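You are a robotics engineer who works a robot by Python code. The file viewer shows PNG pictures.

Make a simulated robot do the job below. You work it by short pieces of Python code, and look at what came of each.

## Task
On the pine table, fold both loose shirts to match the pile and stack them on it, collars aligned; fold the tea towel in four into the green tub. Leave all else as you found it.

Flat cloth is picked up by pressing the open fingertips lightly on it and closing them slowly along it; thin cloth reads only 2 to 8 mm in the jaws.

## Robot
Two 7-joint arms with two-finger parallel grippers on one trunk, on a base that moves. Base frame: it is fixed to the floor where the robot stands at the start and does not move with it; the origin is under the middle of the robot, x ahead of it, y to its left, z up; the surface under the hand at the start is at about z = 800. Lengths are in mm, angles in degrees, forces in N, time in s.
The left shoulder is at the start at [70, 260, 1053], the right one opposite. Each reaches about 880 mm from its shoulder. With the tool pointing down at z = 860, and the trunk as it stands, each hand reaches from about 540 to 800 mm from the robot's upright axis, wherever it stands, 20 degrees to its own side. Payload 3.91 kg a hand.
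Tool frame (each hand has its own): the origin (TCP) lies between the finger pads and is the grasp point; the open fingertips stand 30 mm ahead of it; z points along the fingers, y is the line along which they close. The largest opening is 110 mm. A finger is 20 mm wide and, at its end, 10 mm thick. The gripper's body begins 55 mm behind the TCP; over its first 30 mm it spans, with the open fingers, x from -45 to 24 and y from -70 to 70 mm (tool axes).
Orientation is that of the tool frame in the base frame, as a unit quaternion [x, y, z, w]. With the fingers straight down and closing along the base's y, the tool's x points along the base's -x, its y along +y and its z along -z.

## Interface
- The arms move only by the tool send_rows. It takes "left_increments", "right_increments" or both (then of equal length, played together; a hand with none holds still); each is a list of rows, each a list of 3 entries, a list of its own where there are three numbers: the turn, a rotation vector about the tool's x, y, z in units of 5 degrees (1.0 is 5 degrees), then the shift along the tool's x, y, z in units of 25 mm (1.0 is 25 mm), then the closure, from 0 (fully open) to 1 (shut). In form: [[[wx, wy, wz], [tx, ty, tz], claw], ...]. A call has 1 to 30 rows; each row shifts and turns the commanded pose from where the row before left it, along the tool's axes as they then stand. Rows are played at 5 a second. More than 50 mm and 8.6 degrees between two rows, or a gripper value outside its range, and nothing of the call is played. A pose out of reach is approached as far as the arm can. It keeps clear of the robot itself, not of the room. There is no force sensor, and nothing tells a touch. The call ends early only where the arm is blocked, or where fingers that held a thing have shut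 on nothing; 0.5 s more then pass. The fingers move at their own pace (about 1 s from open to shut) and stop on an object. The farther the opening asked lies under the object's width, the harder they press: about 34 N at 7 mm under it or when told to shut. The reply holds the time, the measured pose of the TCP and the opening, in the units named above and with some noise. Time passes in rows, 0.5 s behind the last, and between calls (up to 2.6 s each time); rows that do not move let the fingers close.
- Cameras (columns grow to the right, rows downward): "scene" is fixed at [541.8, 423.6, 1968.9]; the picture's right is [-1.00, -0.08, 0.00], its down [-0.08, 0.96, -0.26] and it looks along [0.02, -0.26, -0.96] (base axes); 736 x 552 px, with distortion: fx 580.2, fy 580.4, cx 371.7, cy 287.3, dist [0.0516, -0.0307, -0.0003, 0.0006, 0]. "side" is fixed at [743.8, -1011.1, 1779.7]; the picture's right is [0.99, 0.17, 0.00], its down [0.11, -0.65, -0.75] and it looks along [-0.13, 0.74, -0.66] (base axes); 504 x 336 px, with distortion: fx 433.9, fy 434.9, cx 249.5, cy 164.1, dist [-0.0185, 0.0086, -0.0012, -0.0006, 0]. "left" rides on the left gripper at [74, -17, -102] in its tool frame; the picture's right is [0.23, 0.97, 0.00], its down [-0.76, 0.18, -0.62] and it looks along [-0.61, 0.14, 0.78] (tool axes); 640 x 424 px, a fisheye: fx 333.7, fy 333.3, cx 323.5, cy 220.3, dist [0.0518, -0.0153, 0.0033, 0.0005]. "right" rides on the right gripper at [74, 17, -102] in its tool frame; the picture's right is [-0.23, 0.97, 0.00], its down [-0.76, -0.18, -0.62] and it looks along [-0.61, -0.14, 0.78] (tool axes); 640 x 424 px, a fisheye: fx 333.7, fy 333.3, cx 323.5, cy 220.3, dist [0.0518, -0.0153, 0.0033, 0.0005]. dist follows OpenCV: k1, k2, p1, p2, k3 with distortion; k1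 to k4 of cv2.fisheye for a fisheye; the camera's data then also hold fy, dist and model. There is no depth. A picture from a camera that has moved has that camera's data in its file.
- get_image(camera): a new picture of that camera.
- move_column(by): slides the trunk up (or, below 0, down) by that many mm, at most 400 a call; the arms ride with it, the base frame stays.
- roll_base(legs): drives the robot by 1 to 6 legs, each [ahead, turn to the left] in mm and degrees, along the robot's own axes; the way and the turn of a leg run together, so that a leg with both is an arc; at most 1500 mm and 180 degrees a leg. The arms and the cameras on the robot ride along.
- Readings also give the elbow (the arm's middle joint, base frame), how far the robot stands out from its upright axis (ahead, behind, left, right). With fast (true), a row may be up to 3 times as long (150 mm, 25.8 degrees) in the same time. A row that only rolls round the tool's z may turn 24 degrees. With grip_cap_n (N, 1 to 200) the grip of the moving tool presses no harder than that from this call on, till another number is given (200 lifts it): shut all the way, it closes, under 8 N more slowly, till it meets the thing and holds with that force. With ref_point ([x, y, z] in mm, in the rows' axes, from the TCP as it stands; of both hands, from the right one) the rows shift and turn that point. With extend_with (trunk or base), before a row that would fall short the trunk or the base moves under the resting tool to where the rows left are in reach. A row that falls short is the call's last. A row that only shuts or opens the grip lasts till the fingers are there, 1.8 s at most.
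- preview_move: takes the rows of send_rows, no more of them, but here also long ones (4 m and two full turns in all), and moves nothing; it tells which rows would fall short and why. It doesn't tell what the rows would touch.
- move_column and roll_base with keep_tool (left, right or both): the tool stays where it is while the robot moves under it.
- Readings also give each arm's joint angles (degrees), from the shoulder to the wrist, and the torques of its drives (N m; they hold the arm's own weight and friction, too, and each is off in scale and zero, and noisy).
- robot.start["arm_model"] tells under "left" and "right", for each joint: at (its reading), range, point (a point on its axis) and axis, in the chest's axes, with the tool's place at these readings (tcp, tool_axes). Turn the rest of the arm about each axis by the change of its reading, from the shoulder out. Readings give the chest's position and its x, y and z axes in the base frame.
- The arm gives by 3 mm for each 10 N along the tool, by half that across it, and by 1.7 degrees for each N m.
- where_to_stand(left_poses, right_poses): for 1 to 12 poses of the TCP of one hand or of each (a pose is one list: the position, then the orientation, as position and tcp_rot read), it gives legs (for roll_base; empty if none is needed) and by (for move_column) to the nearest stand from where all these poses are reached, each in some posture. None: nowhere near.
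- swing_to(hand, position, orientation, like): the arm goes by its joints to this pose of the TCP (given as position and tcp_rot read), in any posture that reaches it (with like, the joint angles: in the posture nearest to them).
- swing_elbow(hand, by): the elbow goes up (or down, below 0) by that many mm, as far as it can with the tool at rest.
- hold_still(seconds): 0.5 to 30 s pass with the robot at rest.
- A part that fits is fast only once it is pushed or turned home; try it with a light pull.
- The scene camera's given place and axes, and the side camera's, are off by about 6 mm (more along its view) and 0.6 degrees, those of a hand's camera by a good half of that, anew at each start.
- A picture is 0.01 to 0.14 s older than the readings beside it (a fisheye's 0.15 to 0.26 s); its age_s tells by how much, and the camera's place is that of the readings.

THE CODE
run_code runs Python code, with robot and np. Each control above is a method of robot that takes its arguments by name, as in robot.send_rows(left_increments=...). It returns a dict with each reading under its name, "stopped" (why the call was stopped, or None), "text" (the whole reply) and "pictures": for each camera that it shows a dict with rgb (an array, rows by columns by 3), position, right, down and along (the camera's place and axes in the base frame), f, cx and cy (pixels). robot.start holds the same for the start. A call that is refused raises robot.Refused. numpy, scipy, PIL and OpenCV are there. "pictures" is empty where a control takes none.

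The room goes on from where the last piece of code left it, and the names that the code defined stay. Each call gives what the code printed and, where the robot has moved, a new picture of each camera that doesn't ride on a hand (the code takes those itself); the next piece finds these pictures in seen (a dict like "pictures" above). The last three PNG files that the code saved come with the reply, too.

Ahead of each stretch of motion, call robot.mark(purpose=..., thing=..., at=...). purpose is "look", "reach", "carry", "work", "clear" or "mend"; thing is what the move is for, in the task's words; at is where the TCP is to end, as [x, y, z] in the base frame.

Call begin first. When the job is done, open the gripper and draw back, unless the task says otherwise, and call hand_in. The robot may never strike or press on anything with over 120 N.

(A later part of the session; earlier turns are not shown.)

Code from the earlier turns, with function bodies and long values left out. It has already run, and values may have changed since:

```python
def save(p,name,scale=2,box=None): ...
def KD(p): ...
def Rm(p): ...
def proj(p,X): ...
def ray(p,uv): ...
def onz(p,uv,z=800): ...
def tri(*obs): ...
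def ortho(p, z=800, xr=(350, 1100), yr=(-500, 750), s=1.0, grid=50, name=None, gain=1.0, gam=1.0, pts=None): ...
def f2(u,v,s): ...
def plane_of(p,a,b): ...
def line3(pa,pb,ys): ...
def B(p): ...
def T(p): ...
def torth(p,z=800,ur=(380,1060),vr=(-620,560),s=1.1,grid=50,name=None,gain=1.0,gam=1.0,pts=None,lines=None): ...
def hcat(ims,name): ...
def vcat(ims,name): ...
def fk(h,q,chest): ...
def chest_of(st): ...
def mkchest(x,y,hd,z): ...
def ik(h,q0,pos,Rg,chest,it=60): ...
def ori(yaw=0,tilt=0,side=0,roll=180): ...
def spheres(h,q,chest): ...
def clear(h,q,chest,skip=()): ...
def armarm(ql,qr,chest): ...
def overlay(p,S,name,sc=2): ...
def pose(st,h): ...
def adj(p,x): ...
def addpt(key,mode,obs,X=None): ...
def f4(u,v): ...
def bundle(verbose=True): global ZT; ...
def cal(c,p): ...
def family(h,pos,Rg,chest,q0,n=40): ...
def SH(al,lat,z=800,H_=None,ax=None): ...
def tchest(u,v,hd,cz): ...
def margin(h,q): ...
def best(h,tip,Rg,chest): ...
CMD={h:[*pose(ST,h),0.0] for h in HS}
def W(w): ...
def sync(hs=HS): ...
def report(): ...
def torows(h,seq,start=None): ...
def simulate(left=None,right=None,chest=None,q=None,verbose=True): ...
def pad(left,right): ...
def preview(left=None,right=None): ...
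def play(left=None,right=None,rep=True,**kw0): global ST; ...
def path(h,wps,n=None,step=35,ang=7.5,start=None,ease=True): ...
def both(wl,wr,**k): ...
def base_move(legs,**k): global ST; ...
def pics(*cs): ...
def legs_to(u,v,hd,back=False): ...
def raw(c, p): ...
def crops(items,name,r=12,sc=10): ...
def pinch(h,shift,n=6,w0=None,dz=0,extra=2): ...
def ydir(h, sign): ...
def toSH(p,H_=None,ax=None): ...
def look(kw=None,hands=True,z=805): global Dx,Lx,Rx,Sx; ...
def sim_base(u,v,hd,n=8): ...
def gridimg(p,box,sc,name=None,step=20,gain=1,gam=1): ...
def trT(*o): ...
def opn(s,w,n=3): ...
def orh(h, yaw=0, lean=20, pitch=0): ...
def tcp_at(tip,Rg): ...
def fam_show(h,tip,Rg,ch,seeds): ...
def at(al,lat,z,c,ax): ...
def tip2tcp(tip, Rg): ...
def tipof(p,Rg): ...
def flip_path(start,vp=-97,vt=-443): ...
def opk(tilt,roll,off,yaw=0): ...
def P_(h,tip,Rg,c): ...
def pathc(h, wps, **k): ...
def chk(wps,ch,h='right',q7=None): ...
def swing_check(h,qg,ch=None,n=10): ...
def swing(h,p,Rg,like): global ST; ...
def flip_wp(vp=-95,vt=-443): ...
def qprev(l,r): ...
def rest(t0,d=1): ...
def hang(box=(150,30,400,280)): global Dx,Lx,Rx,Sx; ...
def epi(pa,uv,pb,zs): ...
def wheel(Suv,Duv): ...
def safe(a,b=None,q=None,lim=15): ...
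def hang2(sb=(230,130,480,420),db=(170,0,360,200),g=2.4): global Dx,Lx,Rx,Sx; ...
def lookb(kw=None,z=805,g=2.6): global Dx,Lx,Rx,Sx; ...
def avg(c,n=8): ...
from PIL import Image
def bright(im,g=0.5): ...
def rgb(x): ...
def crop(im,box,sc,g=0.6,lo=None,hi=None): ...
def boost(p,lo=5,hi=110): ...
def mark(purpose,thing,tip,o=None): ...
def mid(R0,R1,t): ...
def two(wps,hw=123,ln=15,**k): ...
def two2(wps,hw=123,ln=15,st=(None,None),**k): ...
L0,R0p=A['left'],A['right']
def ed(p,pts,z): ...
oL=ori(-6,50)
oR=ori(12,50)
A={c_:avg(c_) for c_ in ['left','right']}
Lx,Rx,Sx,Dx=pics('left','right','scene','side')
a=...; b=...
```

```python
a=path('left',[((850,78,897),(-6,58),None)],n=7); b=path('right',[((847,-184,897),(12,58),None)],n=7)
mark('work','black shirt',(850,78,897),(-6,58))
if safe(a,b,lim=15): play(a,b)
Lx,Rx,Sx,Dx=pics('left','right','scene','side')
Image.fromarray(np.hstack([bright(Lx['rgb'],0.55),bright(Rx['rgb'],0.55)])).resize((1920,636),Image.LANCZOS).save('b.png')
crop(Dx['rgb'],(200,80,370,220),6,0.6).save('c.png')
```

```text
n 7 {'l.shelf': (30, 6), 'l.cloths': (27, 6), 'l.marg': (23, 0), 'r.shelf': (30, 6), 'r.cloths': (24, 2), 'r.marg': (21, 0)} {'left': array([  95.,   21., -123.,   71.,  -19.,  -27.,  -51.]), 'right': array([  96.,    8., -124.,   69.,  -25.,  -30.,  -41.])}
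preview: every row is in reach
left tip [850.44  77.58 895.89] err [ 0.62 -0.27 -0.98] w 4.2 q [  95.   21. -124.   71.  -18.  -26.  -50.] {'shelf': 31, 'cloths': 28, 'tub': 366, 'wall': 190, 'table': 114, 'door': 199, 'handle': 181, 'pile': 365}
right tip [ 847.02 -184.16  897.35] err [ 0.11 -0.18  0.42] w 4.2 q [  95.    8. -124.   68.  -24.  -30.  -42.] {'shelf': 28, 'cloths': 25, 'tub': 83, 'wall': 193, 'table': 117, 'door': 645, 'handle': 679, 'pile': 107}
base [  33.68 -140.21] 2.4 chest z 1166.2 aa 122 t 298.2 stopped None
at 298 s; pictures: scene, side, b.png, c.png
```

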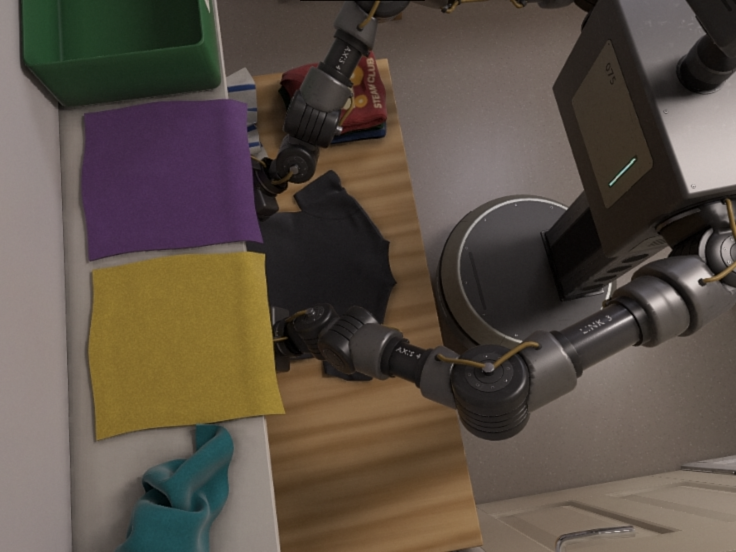

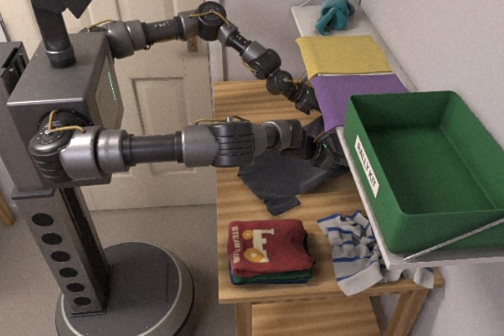

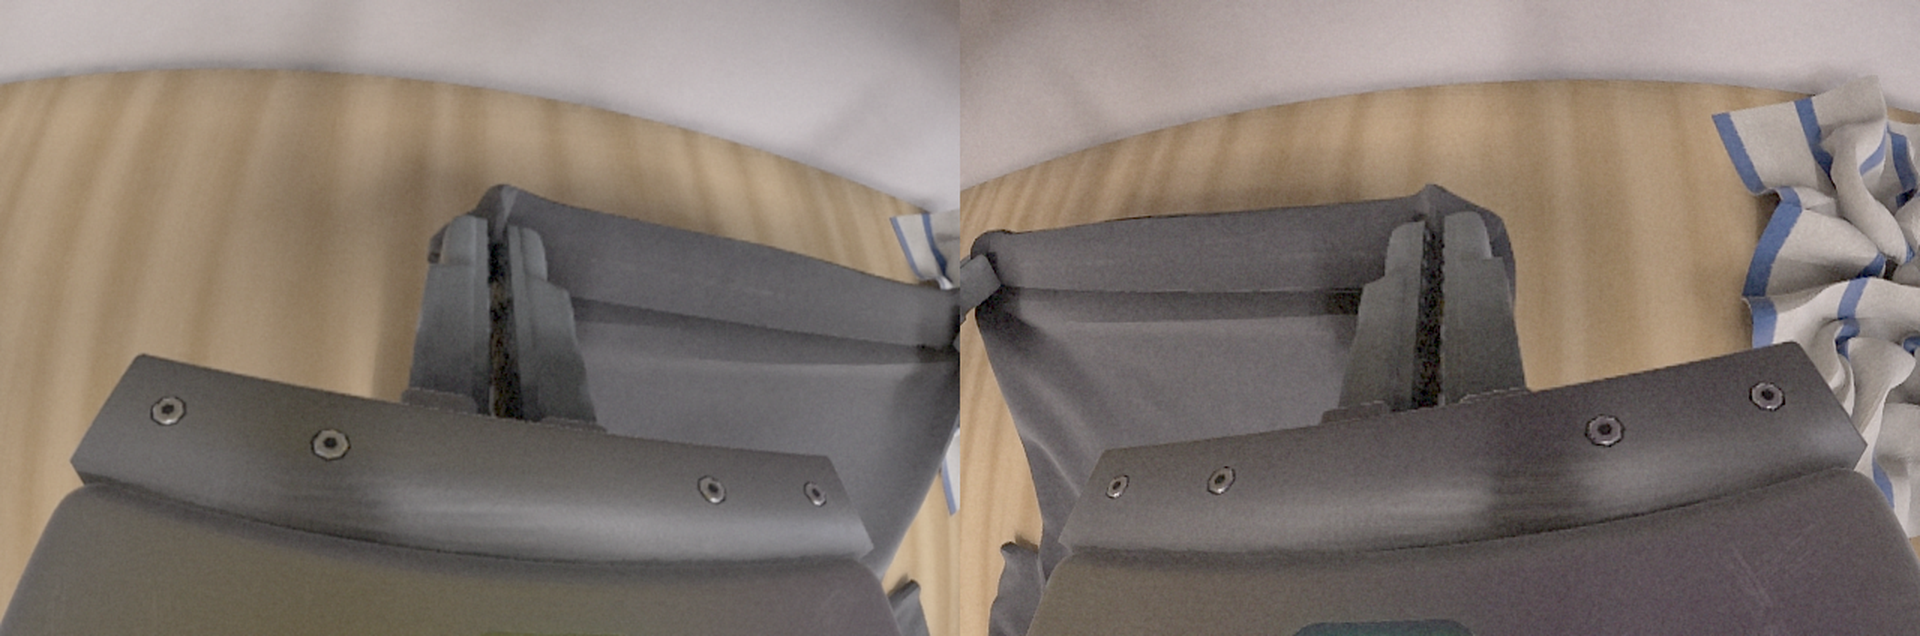

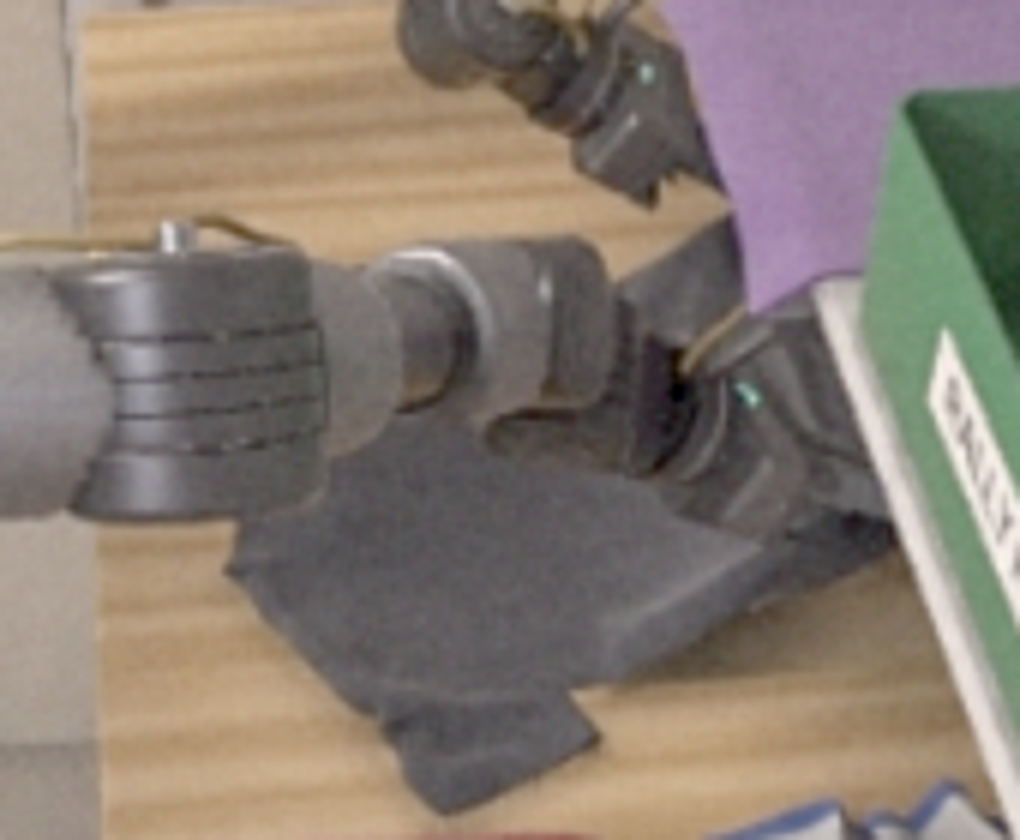

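```python
a=path('left',[((815,76,912),(-6,55),None)],n=5); b=path('right',[((812,-182,912),(12,55),None)],n=5)
if safe(a,b,lim=15):
    play(a,b)
    Dx0,=pics('side')
    play(opn(CMD['left'],50,n=1)*4,opn(CMD['right'],50,n=1)*4)
Lx,Rx,Sx,Dx=pics('left','right','scene','side')
Image.fromarray(np.hstack([bright(Lx['rgb'],0.55),bright(Rx['rgb'],0.55)])).resize((1920,636),Image.LANCZOS).save('b.png')
hcat([crop(Dx0['rgb'],(220,90,370,220),5,0.6),crop(Dx['rgb'],(220,90,370,220),5,0.6)],'c.png')
```

```text
n 5 {'l.shelf': (11, 4), 'l.cloths': (8, 4), 'l.marg': (23, 0), 'r.shelf': (11, 4), 'r.cloths': (8, 4), 'r.marg': (24, 0)} {'left': array([  99.,   24., -122.,   81.,  -25.,  -29.,  -47.]), 'right': array([  99.,   10., -121.,   77.,  -32.,  -32.,  -37.])}
preview: every row is in reach
Traceback (most recent call last):
  File "code115", line 8, in <module>
    hcat([crop(Dx0['rgb'],(220,90,370,220),5,0.6),crop(Dx['rgb'],(220,90,370,220),5,0.6)],'c.png')
               ^^^
NameError: name 'Dx0' is not defined
at 299 s; pictures: scene, side, b.png
```

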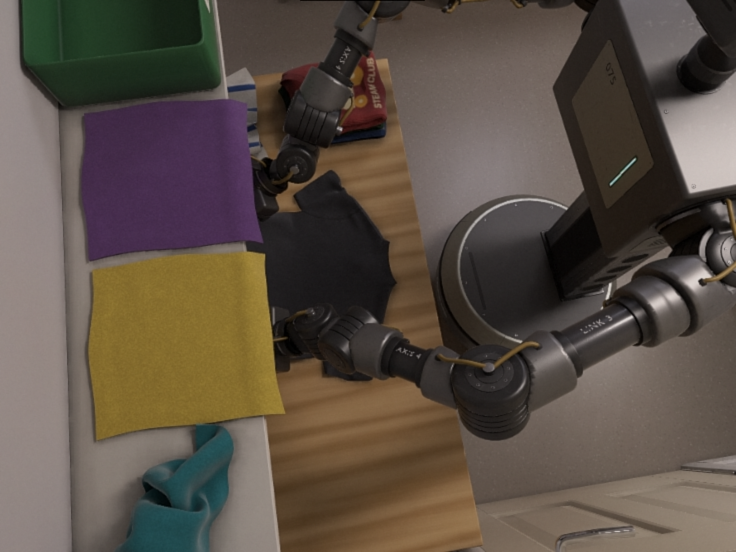

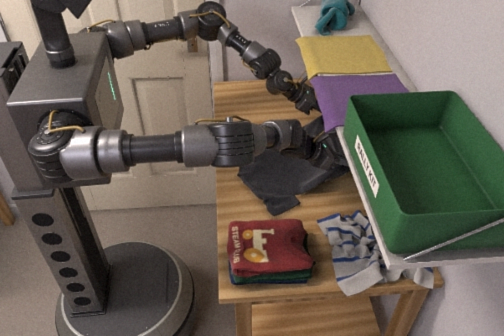

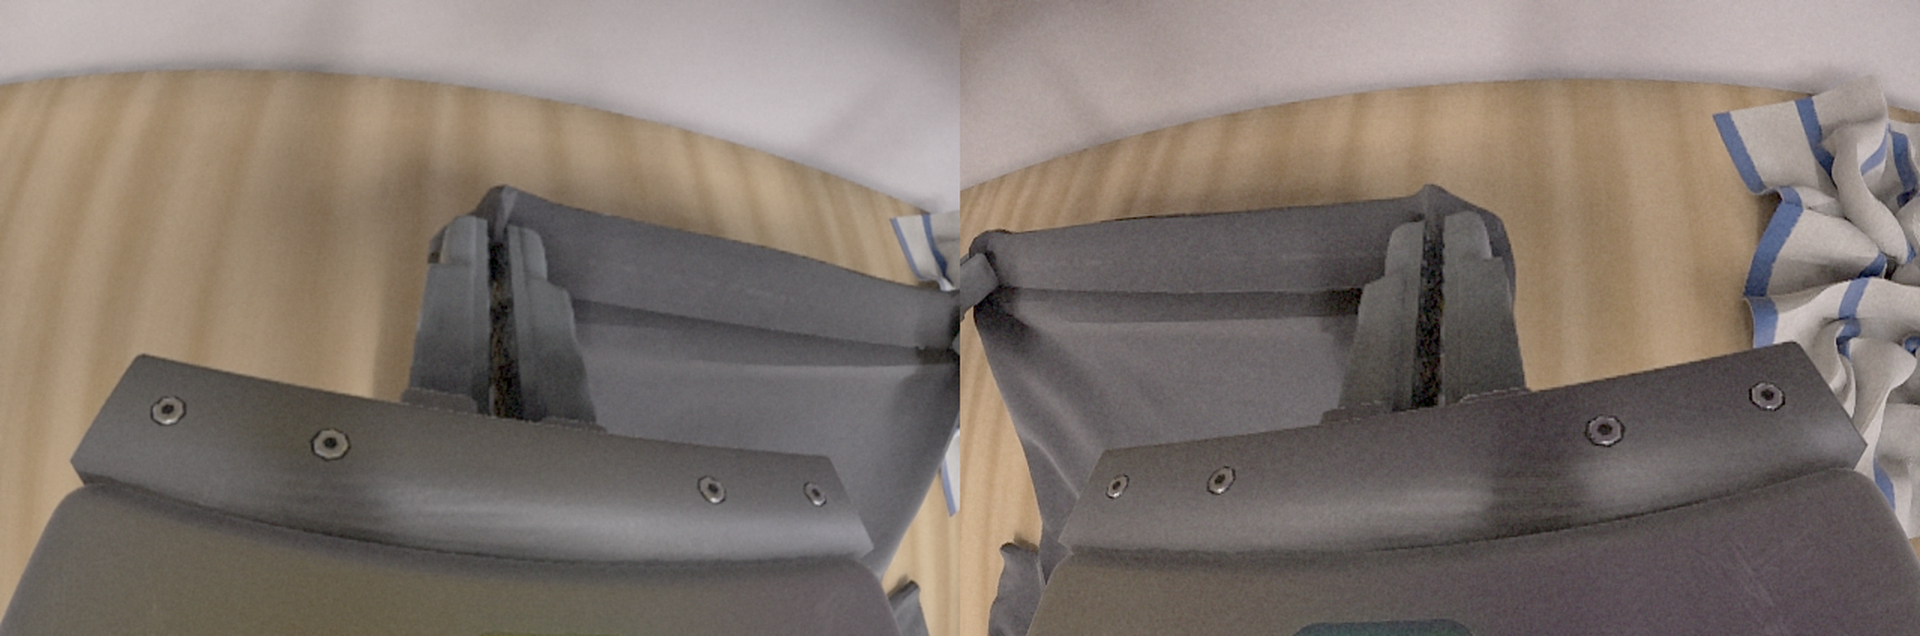

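```python
a=path('left',[((826,76,897),(-6,57),None)],n=4); b=path('right',[((823,-182,897),(12,57),None)],n=4)
if safe(a,b,lim=15):
    mark('work','black shirt',(826,76,897),(-6,57))
    play(a,b)
    Dx0,=pics('side')
    play(opn(CMD['left'],50,n=1)*4,opn(CMD['right'],50,n=1)*4)
    Lx,Rx,Sx,Dx=pics('left','right','scene','side')
    Image.fromarray(np.hstack([bright(Lx['rgb'],0.55),bright(Rx['rgb'],0.55)])).resize((1920,636),Image.LANCZOS).save('b.png')
    hcat([crop(Dx0['rgb'],(220,90,370,220),5,0.6),crop(Dx['rgb'],(220,90,370,220),5,0.6)],'c.png')
```

```text
n 4 {'l.shelf': (28, 3), 'l.cloths': (25, 3), 'l.marg': (23, 0), 'r.shelf': (28, 3), 'r.cloths': (25, 3), 'r.marg': (23, 0)} {'left': array([  96.,   23., -124.,   78.,  -20.,  -30.,  -49.]), 'right': array([  96.,   10., -123.,   75.,  -27.,  -33.,  -39.])}
preview: every row is in reach
left tip [826.85  76.85 896.02] err [ 0.81  1.01 -1.03] w 4.2 q [  96.   23. -123.   78.  -20.  -30.  -49.] {'shelf': 29, 'cloths': 26, 'tub': 365, 'wall': 213, 'table': 116, 'door': 184, 'handle': 172, 'pile': 362}
right tip [ 822.67 -181.28  897.29] err [-0.44  0.56  0.17] w 4.2 q [  96.   10. -123.   75.  -27.  -34.  -40.] {'shelf': 29, 'cloths': 26, 'tub': 98, 'wall': 217, 'table': 116, 'door': 643, 'handle': 666, 'pile': 100}
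base [  33.68 -140.21] 2.4 chest z 1166.2 aa 119 t 299.8 stopped None
left tip [826.9   75.93 896.03] err [ 0.96 -0.06 -0.93] w 50.4 q [  96.   23. -123.   78.  -20.  -30.  -49.] {'shelf': 29, 'cloths': 26, 'tub': 365, 'wall': 213, 'table': 116, 'door': 186, 'handle': 173, 'pile': 361}
right tip [ 823.1  -181.56  897.52] err [0.04 0.44 0.47] w 49.9 q [  96.   10. -123.   75.  -27.  -33.  -40.] {'shelf': 28, 'cloths': 25, 'tub': 98, 'wall': 216, 'table': 117, 'door': 644, 'handle': 667, 'pile': 99}
base [  33.68 -140.21] 2.4 chest z 1166.2 aa 119 t 301.4 stopped None
at 301 s; pictures: scene, side, b.png, c.png
```

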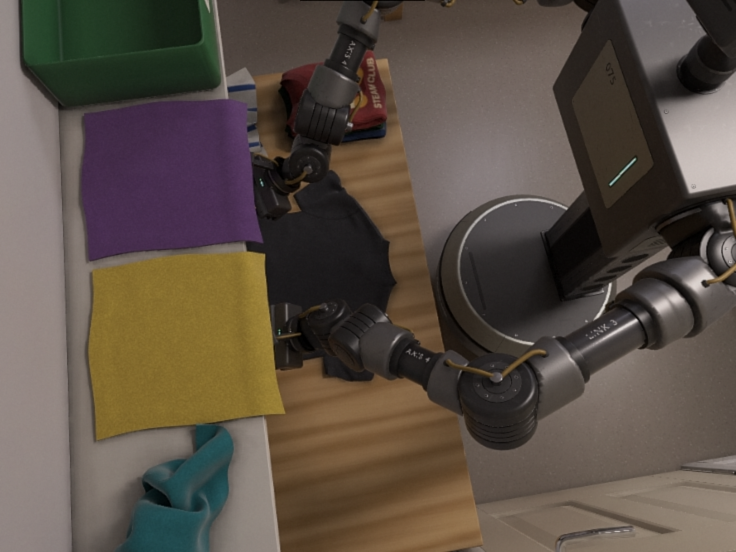

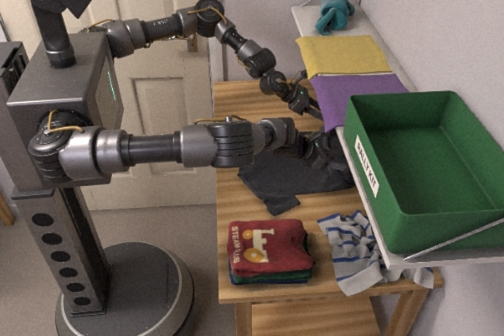

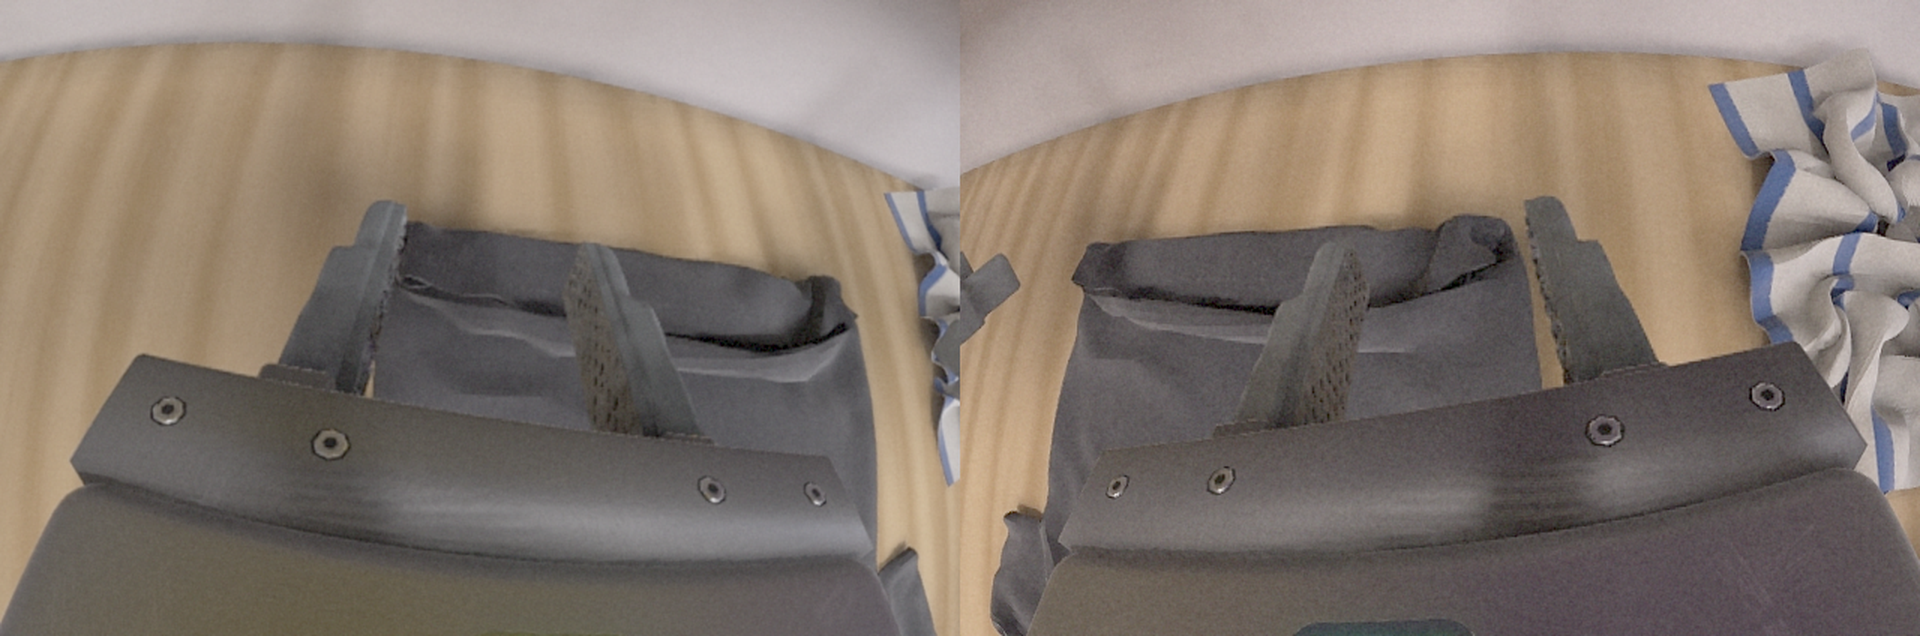

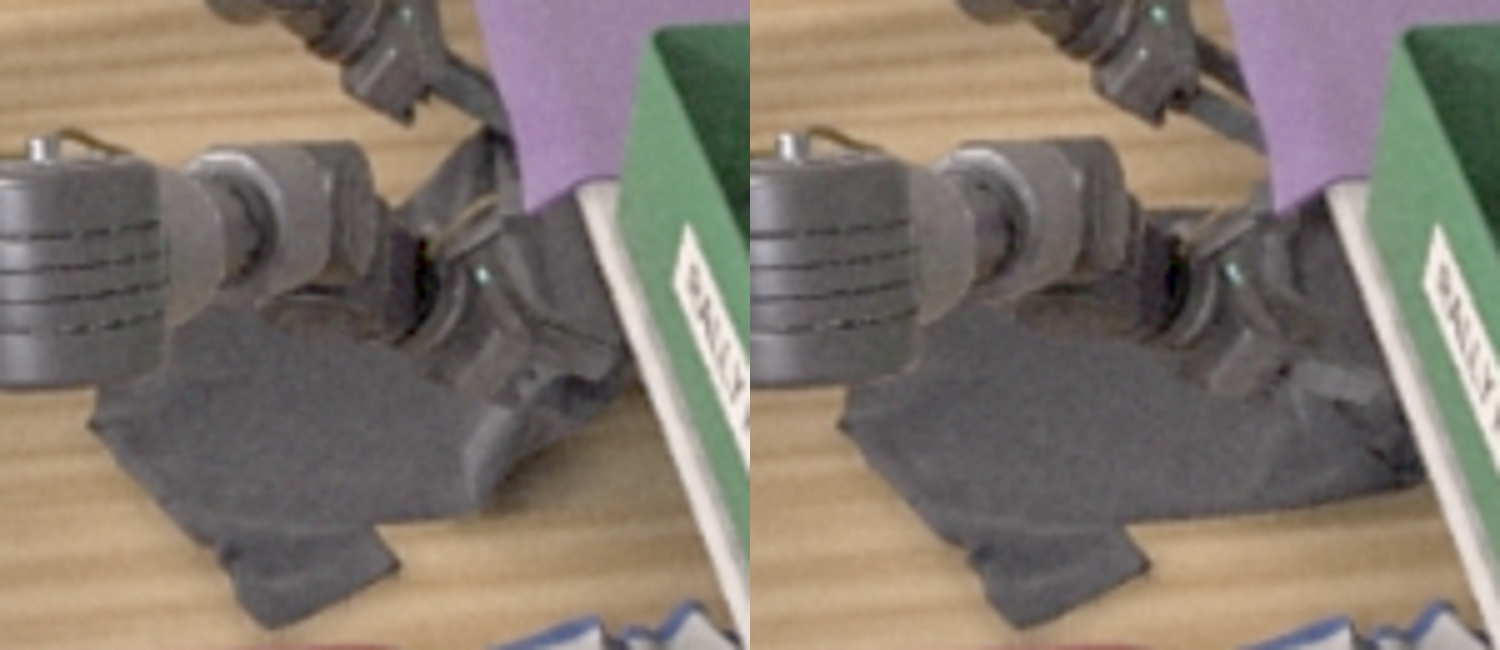

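```python
A={c_:avg(c_) for c_ in ['left','right']}
gridimg(A['left'],(240,110,600,290),4.5,'a.png',step=20,gam=0.6); gridimg(A['right'],(50,110,410,290),4.5,'b.png',step=20,gam=0.6)
```

```text
at 301 s; pictures: a.png, b.png
```

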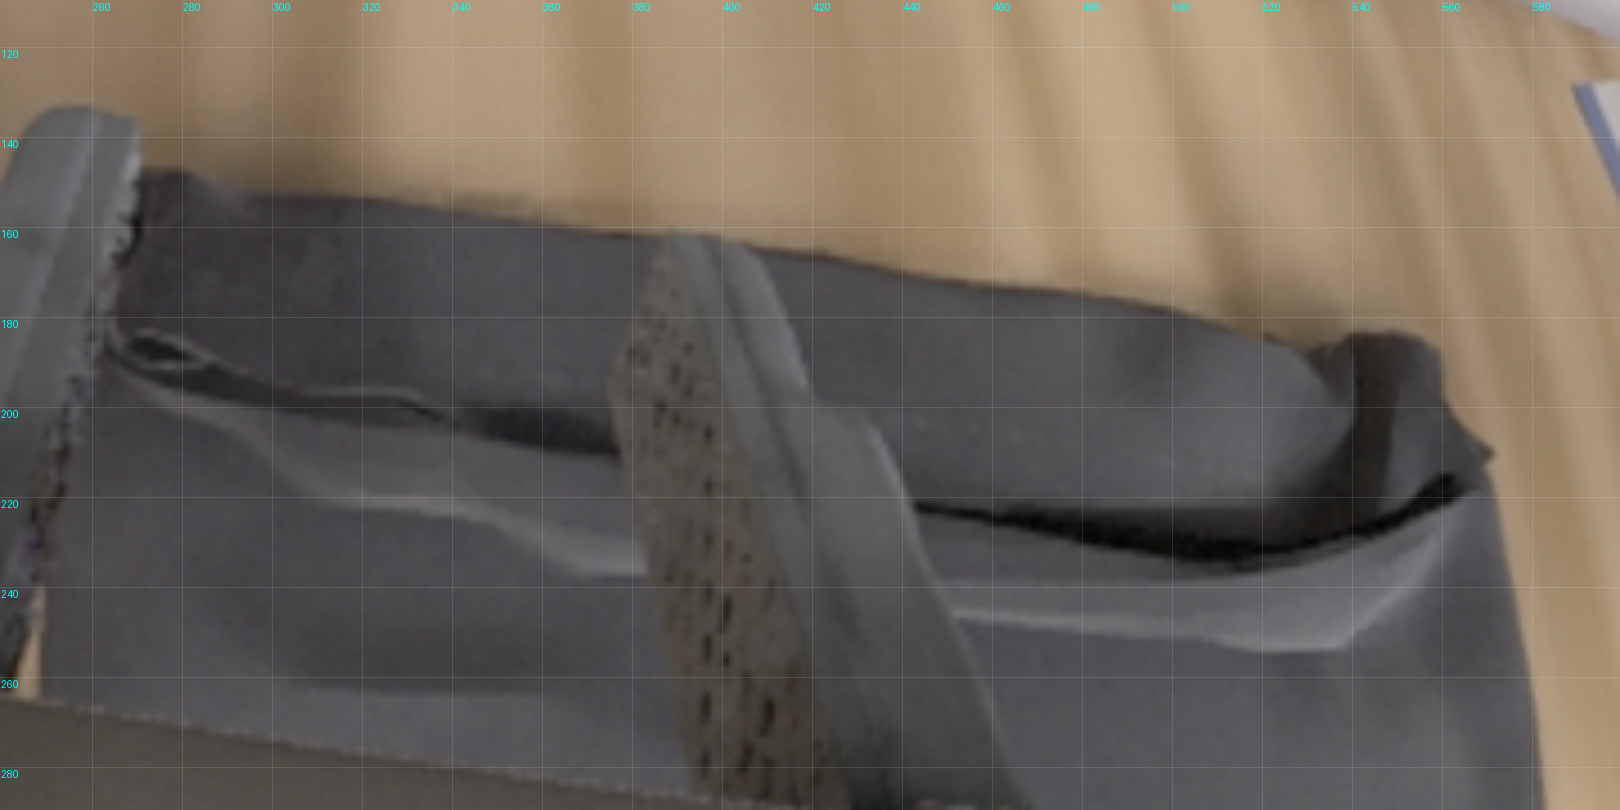

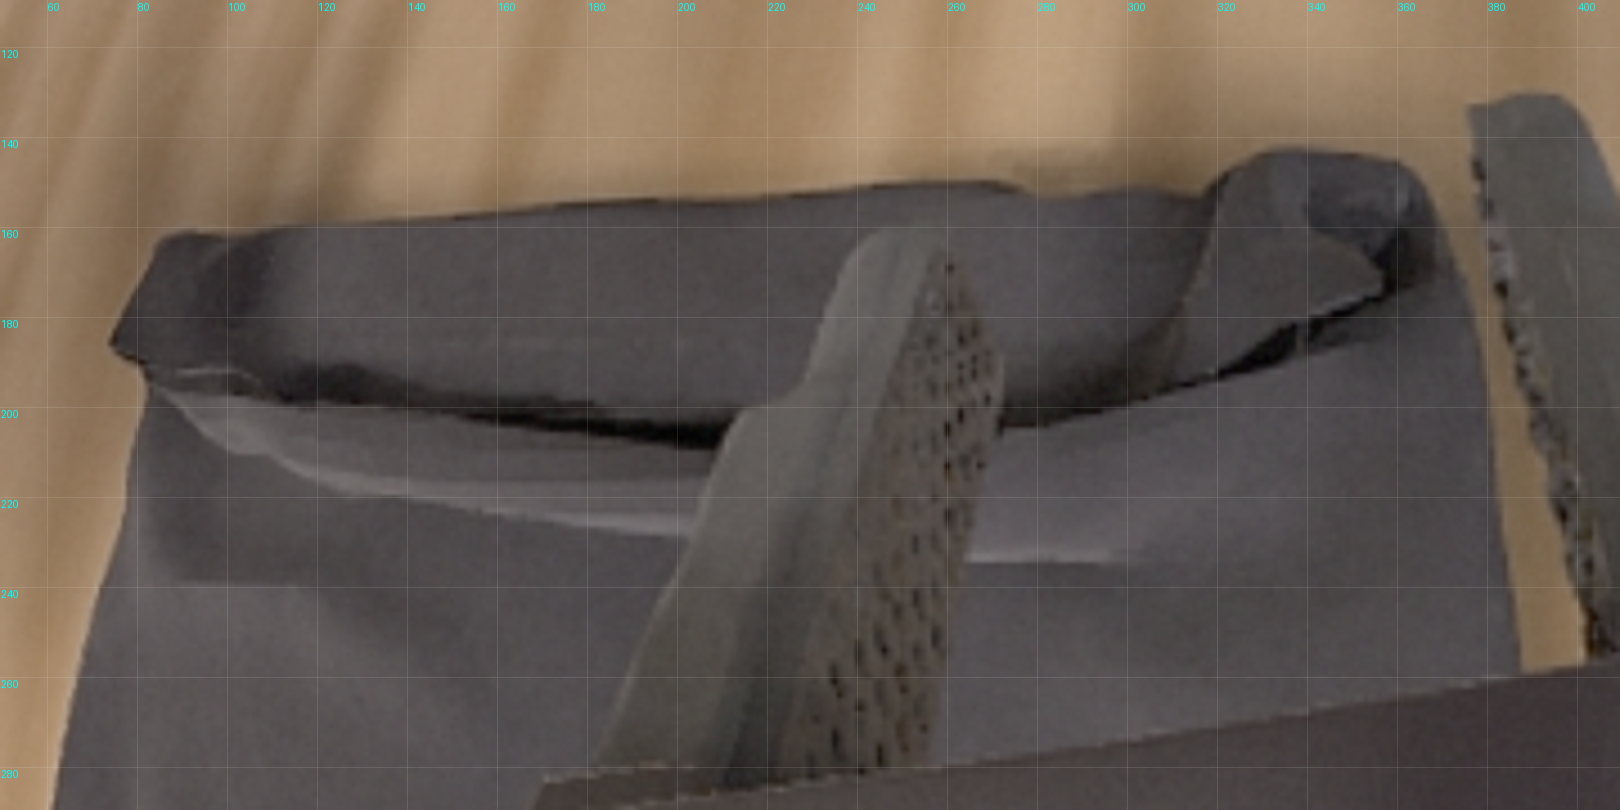

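```python
Lq,Rq=A['left'],A['right']
print('Lcorner',trT((Lq,(263,186)),(Rq,(75,186)))); print('Rcorner',trT((Lq,(571,210)),(Rq,(356,172))))
print('Ledge',trT((Lq,(275,183)),(Rq,(88,192))), trT((Lq,(330,197)),(Rq,(103,192))))
def curve_match(pl,pr,zs=np.arange(798,850,2.)):
    out=[]
    for z in zs:
        a=ed(Lq,pl,z); b=ed(Rq,pr,z); a=a[np.argsort(a[:,1])]; b=b[np.argsort(b[:,1])]
        lo=max(a[0,1],b[0,1]); hi=min(a[-1,1],b[-1,1]); v=np.linspace(lo,hi,30)
        d=np.interp(v,a[:,1],a[:,0])-np.interp(v,b[:,1],b[:,0]); out.append((round(float(np.sqrt((d**2).mean())),1),z))
    z=min(out)[1]; print(sorted(out)[:4]); print(ed(Lq,pl,z).round(0).tolist()); print(ed(Rq,pr,z).round(0).tolist())
curve_match([(268,196),(290,205),(310,220),(345,224),(370,237),(455,246),(505,251),(537,253),(555,232)],[(84,197),(100,209),(125,218),(160,223),(200,228),(270,234),(300,234)])
curve_match([(263,186),(275,183),(300,196),(330,197),(370,200),(450,221),(520,222)],[(88,192),(103,192),(125,191),(160,198),(205,203),(280,198)])
kw=dict(ur=(760,960),vr=(-250,150),s=3.2,grid=20)
torth(boost(Lq,5,110),z=810,name='a.png',**kw); torth(boost(Rq,5,110),z=810,name='b.png',**kw)
```

```text
Lcorner (array([855.5, 103.1, 823. ]), [1.2, 1.2])
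Rcorner (array([ 861.5, -186.6,  826.3]), [0.1, 0.1])
Ledge (array([858.2,  94.7, 811.7]), [3.6, 3.6]) (array([850.5,  55.9, 820.8]), [0.5, 0.5])
[(1.9, np.float64(812.0)), (1.9, np.float64(814.0)), (2.1, np.float64(810.0)), (2.2, np.float64(816.0))]
[[851.0, 99.0], [846.0, 83.0], [836.0, 68.0], [835.0, 43.0], [826.0, 24.0], [823.0, -48.0], [821.0, -100.0], [820.0, -141.0], [842.0, -172.0]]
[[849.0, 97.0], [835.0, 64.0], [827.0, 24.0], [824.0, -20.0], [821.0, -63.0], [818.0, -124.0], [819.0, -147.0]]
[(1.9, np.float64(818.0)), (1.9, np.float64(820.0)), (1.9, np.float64(822.0)), (2.0, np.float64(816.0))]
[[856.0, 103.0], [859.0, 95.0], [851.0, 77.0], [852.0, 55.0], [853.0, 25.0], [842.0, -41.0], [846.0, -118.0]]
[[852.0, 84.0], [851.0, 59.0], [852.0, 27.0], [844.0, -19.0], [840.0, -67.0], [845.0, -131.0]]
at 301 s; pictures: a.png, b.png
```

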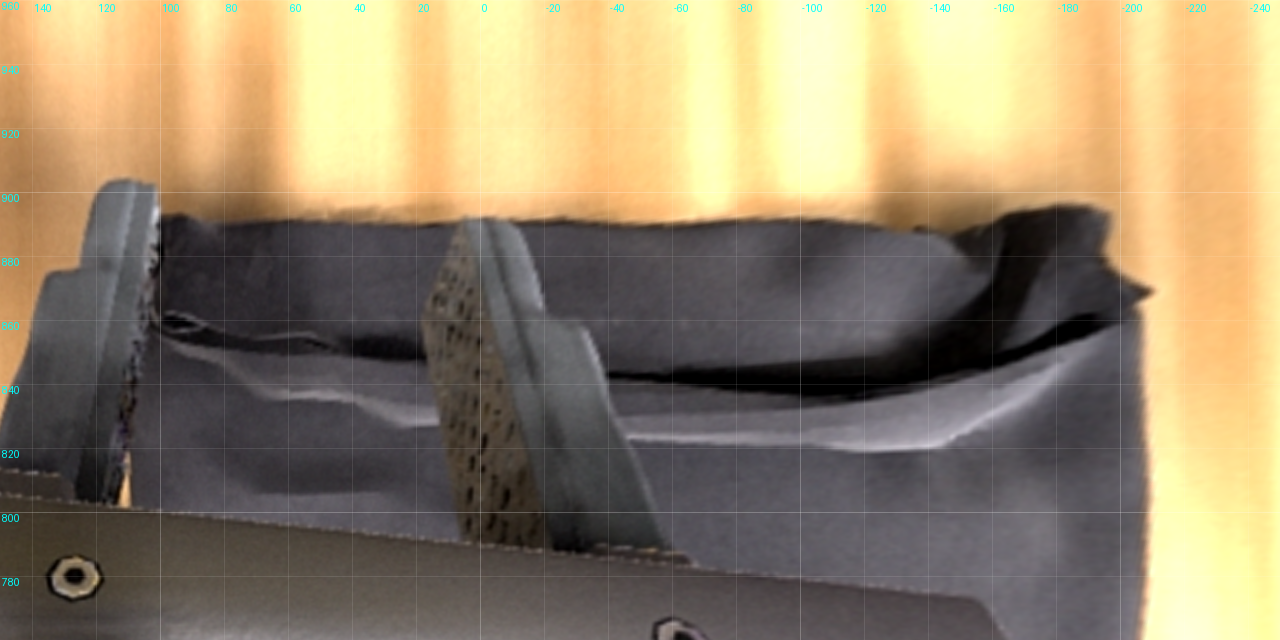

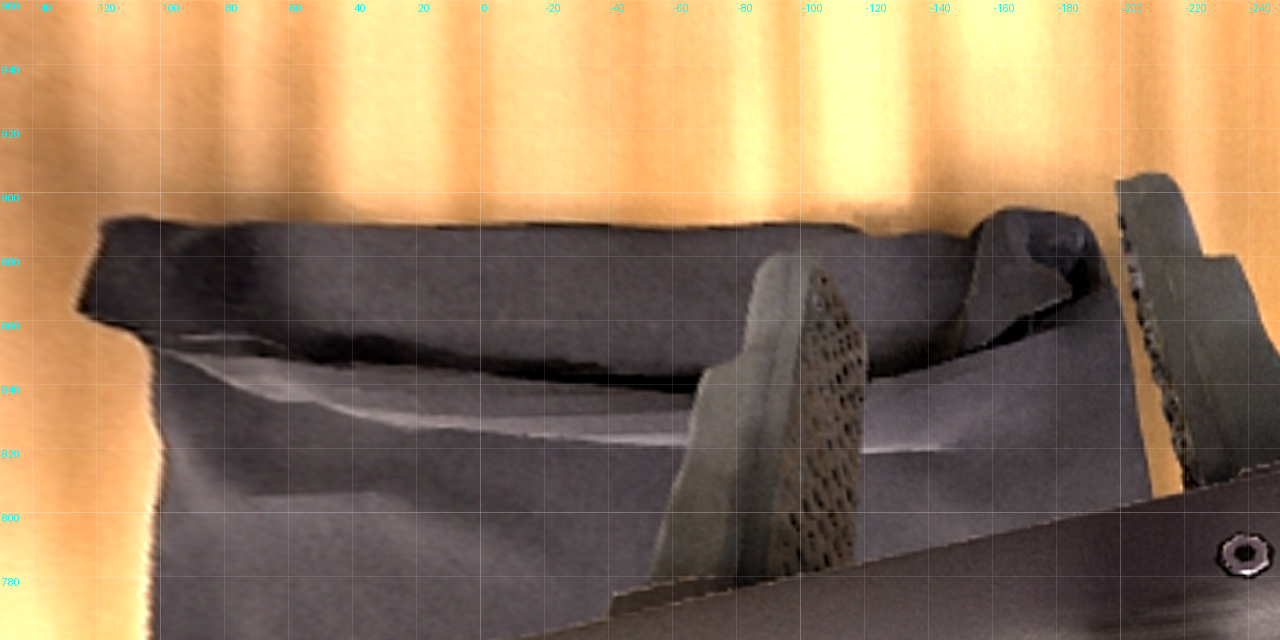

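```python
def sidefold_seq(side,pn,pf,en,ef,on,on2,of,of2,hn=120,hf=62,n=16,tl=60):
    hN='left' if side>0 else 'right'; hF='right' if side>0 else 'left'
    sN=[tip2tcp((*pn,800),ori(*on)),ori(*on),1.0]; sF=[tip2tcp((*pf,800),ori(*of)),ori(*of),1.0]
    out={}
    for h,p,e,o,o2,hh,s0 in((hN,pn,en,on,on2,hn,sN),(hF,pf,ef,of,of2,hf,sF)):
        p=np.array(p,float);e=np.array(e,float);seq=[]
        for i in range(1,n+1):
            t=i/n; t=0.7*t+0.3*(3*t*t-2*t**3); f=(1-np.cos(np.pi*t))/2; f=0.6*f+0.4*t
            oo=np.array(o,float)*(1-t)+np.array(o2,float)*t
            if h==hF: oo[1]+= (tl-oo[1])*np.sin(np.pi*t)
            Rg=ori(*oo); seq.append((tip2tcp((*(p+(e-p)*f),800+12*t+hh*np.sin(np.pi*t)**0.9),Rg),Rg,1.0))
        out[h]=[tuple(s0)]*2+seq
    return out['left'],out['right']
print(ori(0,0,20)[:,2], T(ori(0,0,20)[:,2]))
for (bu,bv,hd,cz) in [(102,-165,8,1053),(102,-165,15,1053),(102,-165,8,1120),(70,-145,10,1100)]:
    ch=tchest(bu,bv,hd,cz); print('LEFT fold',bu,bv,hd,cz)
    a,b=sidefold_seq(1,(620,175),(912,82),(620,-125),(912,-8),(-10,10,0),(-20,15,-25),(25,52,0),(20,52,-10))
    simulate(a,b,chest=ch)
for (bu,bv,hd,cz) in [(102,-165,-8,1053),(102,-165,0,1053),(102,-165,-8,1120),(70,-145,-5,1100)]:
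    ch=tchest(bu,bv,hd,cz); print('RIGHT fold',bu,bv,hd,cz)
    a,b=sidefold_seq(-1,(635,-275),(912,-182),(635,-20),(912,-92),(10,10,0),(20,15,25),(-25,52,0),(-20,52,10))
    simulate(a,b,chest=ch)
```

```text
[-0.08  0.33 -0.94] [ 0.    0.34 -0.94]
LEFT fold 102 -165 8 1053
n 18 {'l.shelf': (51, 9), 'l.cloths': (23, 9), 'l.table': (46, 17), 'l.marg': (21, 3), 'r.shelf': (51, 9), 'r.cloths': (47, 9), 'r.table': (20, 0), 'r.pile': (18, 14), 'r.marg': (3, 5), 'r.ok': (-33, 0), 'aa': (-25, 16)} {'left': array([ 103.,   14., -107.,   98.,  -46.,   10.,  -26.]), 'right': array([  70.,  -10.,  -54.,   42.,  -19.,  -56., -124.])}
LEFT fold 102 -165 15 1053
n 18 {'l.shelf': (51, 9), 'l.cloths': (23, 9), 'l.table': (46, 17), 'l.marg': (22, 4), 'r.shelf': (14, 10), 'r.cloths': (-5, 10), 'r.table': (27, 0), 'r.marg': (7, 0), 'aa': (-41, 14)} {'left': array([ 101.,    5., -105.,   89.,  -47.,   14.,  -31.]), 'right': array([  97.,   -4., -121.,   52.,  -44.,  -22.,  -41.])}
LEFT fold 102 -165 8 1120
n 18 {'l.shelf': (51, 9), 'l.cloths': (23, 9), 'l.table': (46, 17), 'l.marg': (22, 0), 'r.shelf': (51, 9), 'r.cloths': (45, 4), 'r.table': (21, 0), 'r.pile': (55, 13), 'r.marg': (3, 6), 'r.ok': (-43, 0), 'aa': (-29, 16)} {'left': array([  96.,   13., -110.,   96.,  -42.,    5.,  -30.]), 'right': array([  67.,  -12.,  -60.,   33.,  -13.,  -47., -124.])}
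LEFT fold 70 -145 10 1100
n 18 {'l.shelf': (51, 9), 'l.cloths': (23, 9), 'l.table': (46, 17), 'l.marg': (24, 4), 'r.shelf': (28, 11), 'r.cloths': (8, 11), 'r.table': (27, 0), 'r.marg': (3, 0), 'r.ok': (-32, 0), 'aa': (-44, 14)} {'left': array([  97.,    6., -108.,   84.,  -44.,   12.,  -33.]), 'right': array([  84.,  -16., -120.,   19.,  -35.,  -10.,  -60.])}
RIGHT fold 102 -165 -8 1053
n 18 {'l.shelf': (15, 9), 'l.cloths': (-1, 10), 'l.table': (27, 0), 'l.marg': (23, 15), 'r.shelf': (38, 9), 'r.cloths': (11, 9), 'r.table': (46, 17), 'r.pile': (-1, 0), 'r.marg': (10, 16), 'aa': (-31, 16)} {'left': array([ 102.,   20., -124.,   79.,  -32.,  -27.,  -50.]), 'right': array([  98.,  -13., -100.,   70.,  -52.,   11.,  -25.])}
RIGHT fold 102 -165 0 1053
n 18 {'l.shelf': (23, 8), 'l.cloths': (4, 9), 'l.table': (27, 0), 'l.marg': (24, 0), 'r.shelf': (38, 9), 'r.cloths': (11, 9), 'r.table': (46, 17), 'r.pile': (-1, 0), 'r.marg': (13, 0), 'aa': (-31, 16)} {'left': array([  99.,    8., -123.,   67.,  -30.,  -20.,  -54.]), 'right': array([  99.,   -2., -100.,   82.,  -52.,    6.,  -19.])}
RIGHT fold 102 -165 -8 1120
n 18 {'l.shelf': (14, 9), 'l.cloths': (0, 10), 'l.table': (27, 0), 'l.marg': (20, 15), 'r.shelf': (38, 9), 'r.cloths': (11, 9), 'r.table': (46, 17), 'r.pile': (-1, 0), 'r.marg': (9, 17), 'aa': (-31, 16)} {'left': array([  95.,   19., -127.,   75.,  -25.,  -29.,  -53.]), 'right': array([  91.,  -14., -104.,   68.,  -48.,    7.,  -29.])}
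RIGHT fold 70 -145 -5 1100
n 18 {'l.shelf': (24, 9), 'l.cloths': (5, 9), 'l.table': (27, 0), 'l.marg': (22, 14), 'r.shelf': (38, 9), 'r.cloths': (11, 9), 'r.table': (46, 17), 'r.pile': (-1, 0), 'r.marg': (15, 16), 'aa': (-30, 16)} {'left': array([  94.,    9., -125.,   59.,  -26.,  -19.,  -55.]), 'right': array([  94.,   -8., -104.,   68.,  -49.,   11.,  -30.])}
at 301 s; pictures: none, as the robot has not moved
```

```python
def comb(wps,st=(None,None),**k):
    a=path('left',[((u+1,40,z),(-6,t),W(74)) for u,z,t in wps],start=st[0],**k); b=path('right',[((u,-135,z),(10,t),W(74)) for u,z,t in wps],start=st[1],**k); return pad(a,b)
a,b=comb([(806,850,54),(803,816,52)],n=7)
a2,b2=comb([(820,811,52),(847,812,52),(859,825,53),(882,833,55),(907,825,56),(926,810,56),(938,807,56)],st=(a[-1],b[-1]),n=16)
mark('work','black shirt',(938,40,807),(-6,56))
if safe(a+a2,b+b2,lim=12): play(a+a2,b+b2)
Lx,Rx,Sx,Dx=pics('left','right','scene','side')
Image.fromarray(np.hstack([bright(Lx['rgb'],0.55),bright(Rx['rgb'],0.55)])).resize((1920,636),Image.LANCZOS).save('b.png')
```

```text
n 23 {'l.shelf': (34, 0), 'l.cloths': (31, 0), 'l.table': (32, 21), 'l.marg': (8, 20), 'r.shelf': (33, 0), 'r.cloths': (30, 0), 'r.table': (35, 21), 'r.marg': (7, 17), 'aa': (31, 4)} {'left': array([  76.,   -4., -139.,   12.,  -10.,    4.,  -43.]), 'right': array([  76.,  -13., -140.,   14.,  -14.,   -3.,  -39.])}
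preview: left hand would fall short: row 21, 22, 23 (row 21: the arm is stretched; short by 9.0 mm and 0.0 degrees; the last pose is in reach with the trunk moved by -100.0 mm; with extend_with the robot looks for a place from which the rows are in reach)
right hand would fall short: row 19, 20, 21, 22, 23 (row 19: joint 3 at its end (1 is at the shoulder); short by 12.0 mm and 0.0 degrees; the last pose is in reach with the trunk moved by -200.0 mm; with extend_with the robot looks for a place from which the rows are in reach)
at 301 s; pictures: scene, side, b.png
```

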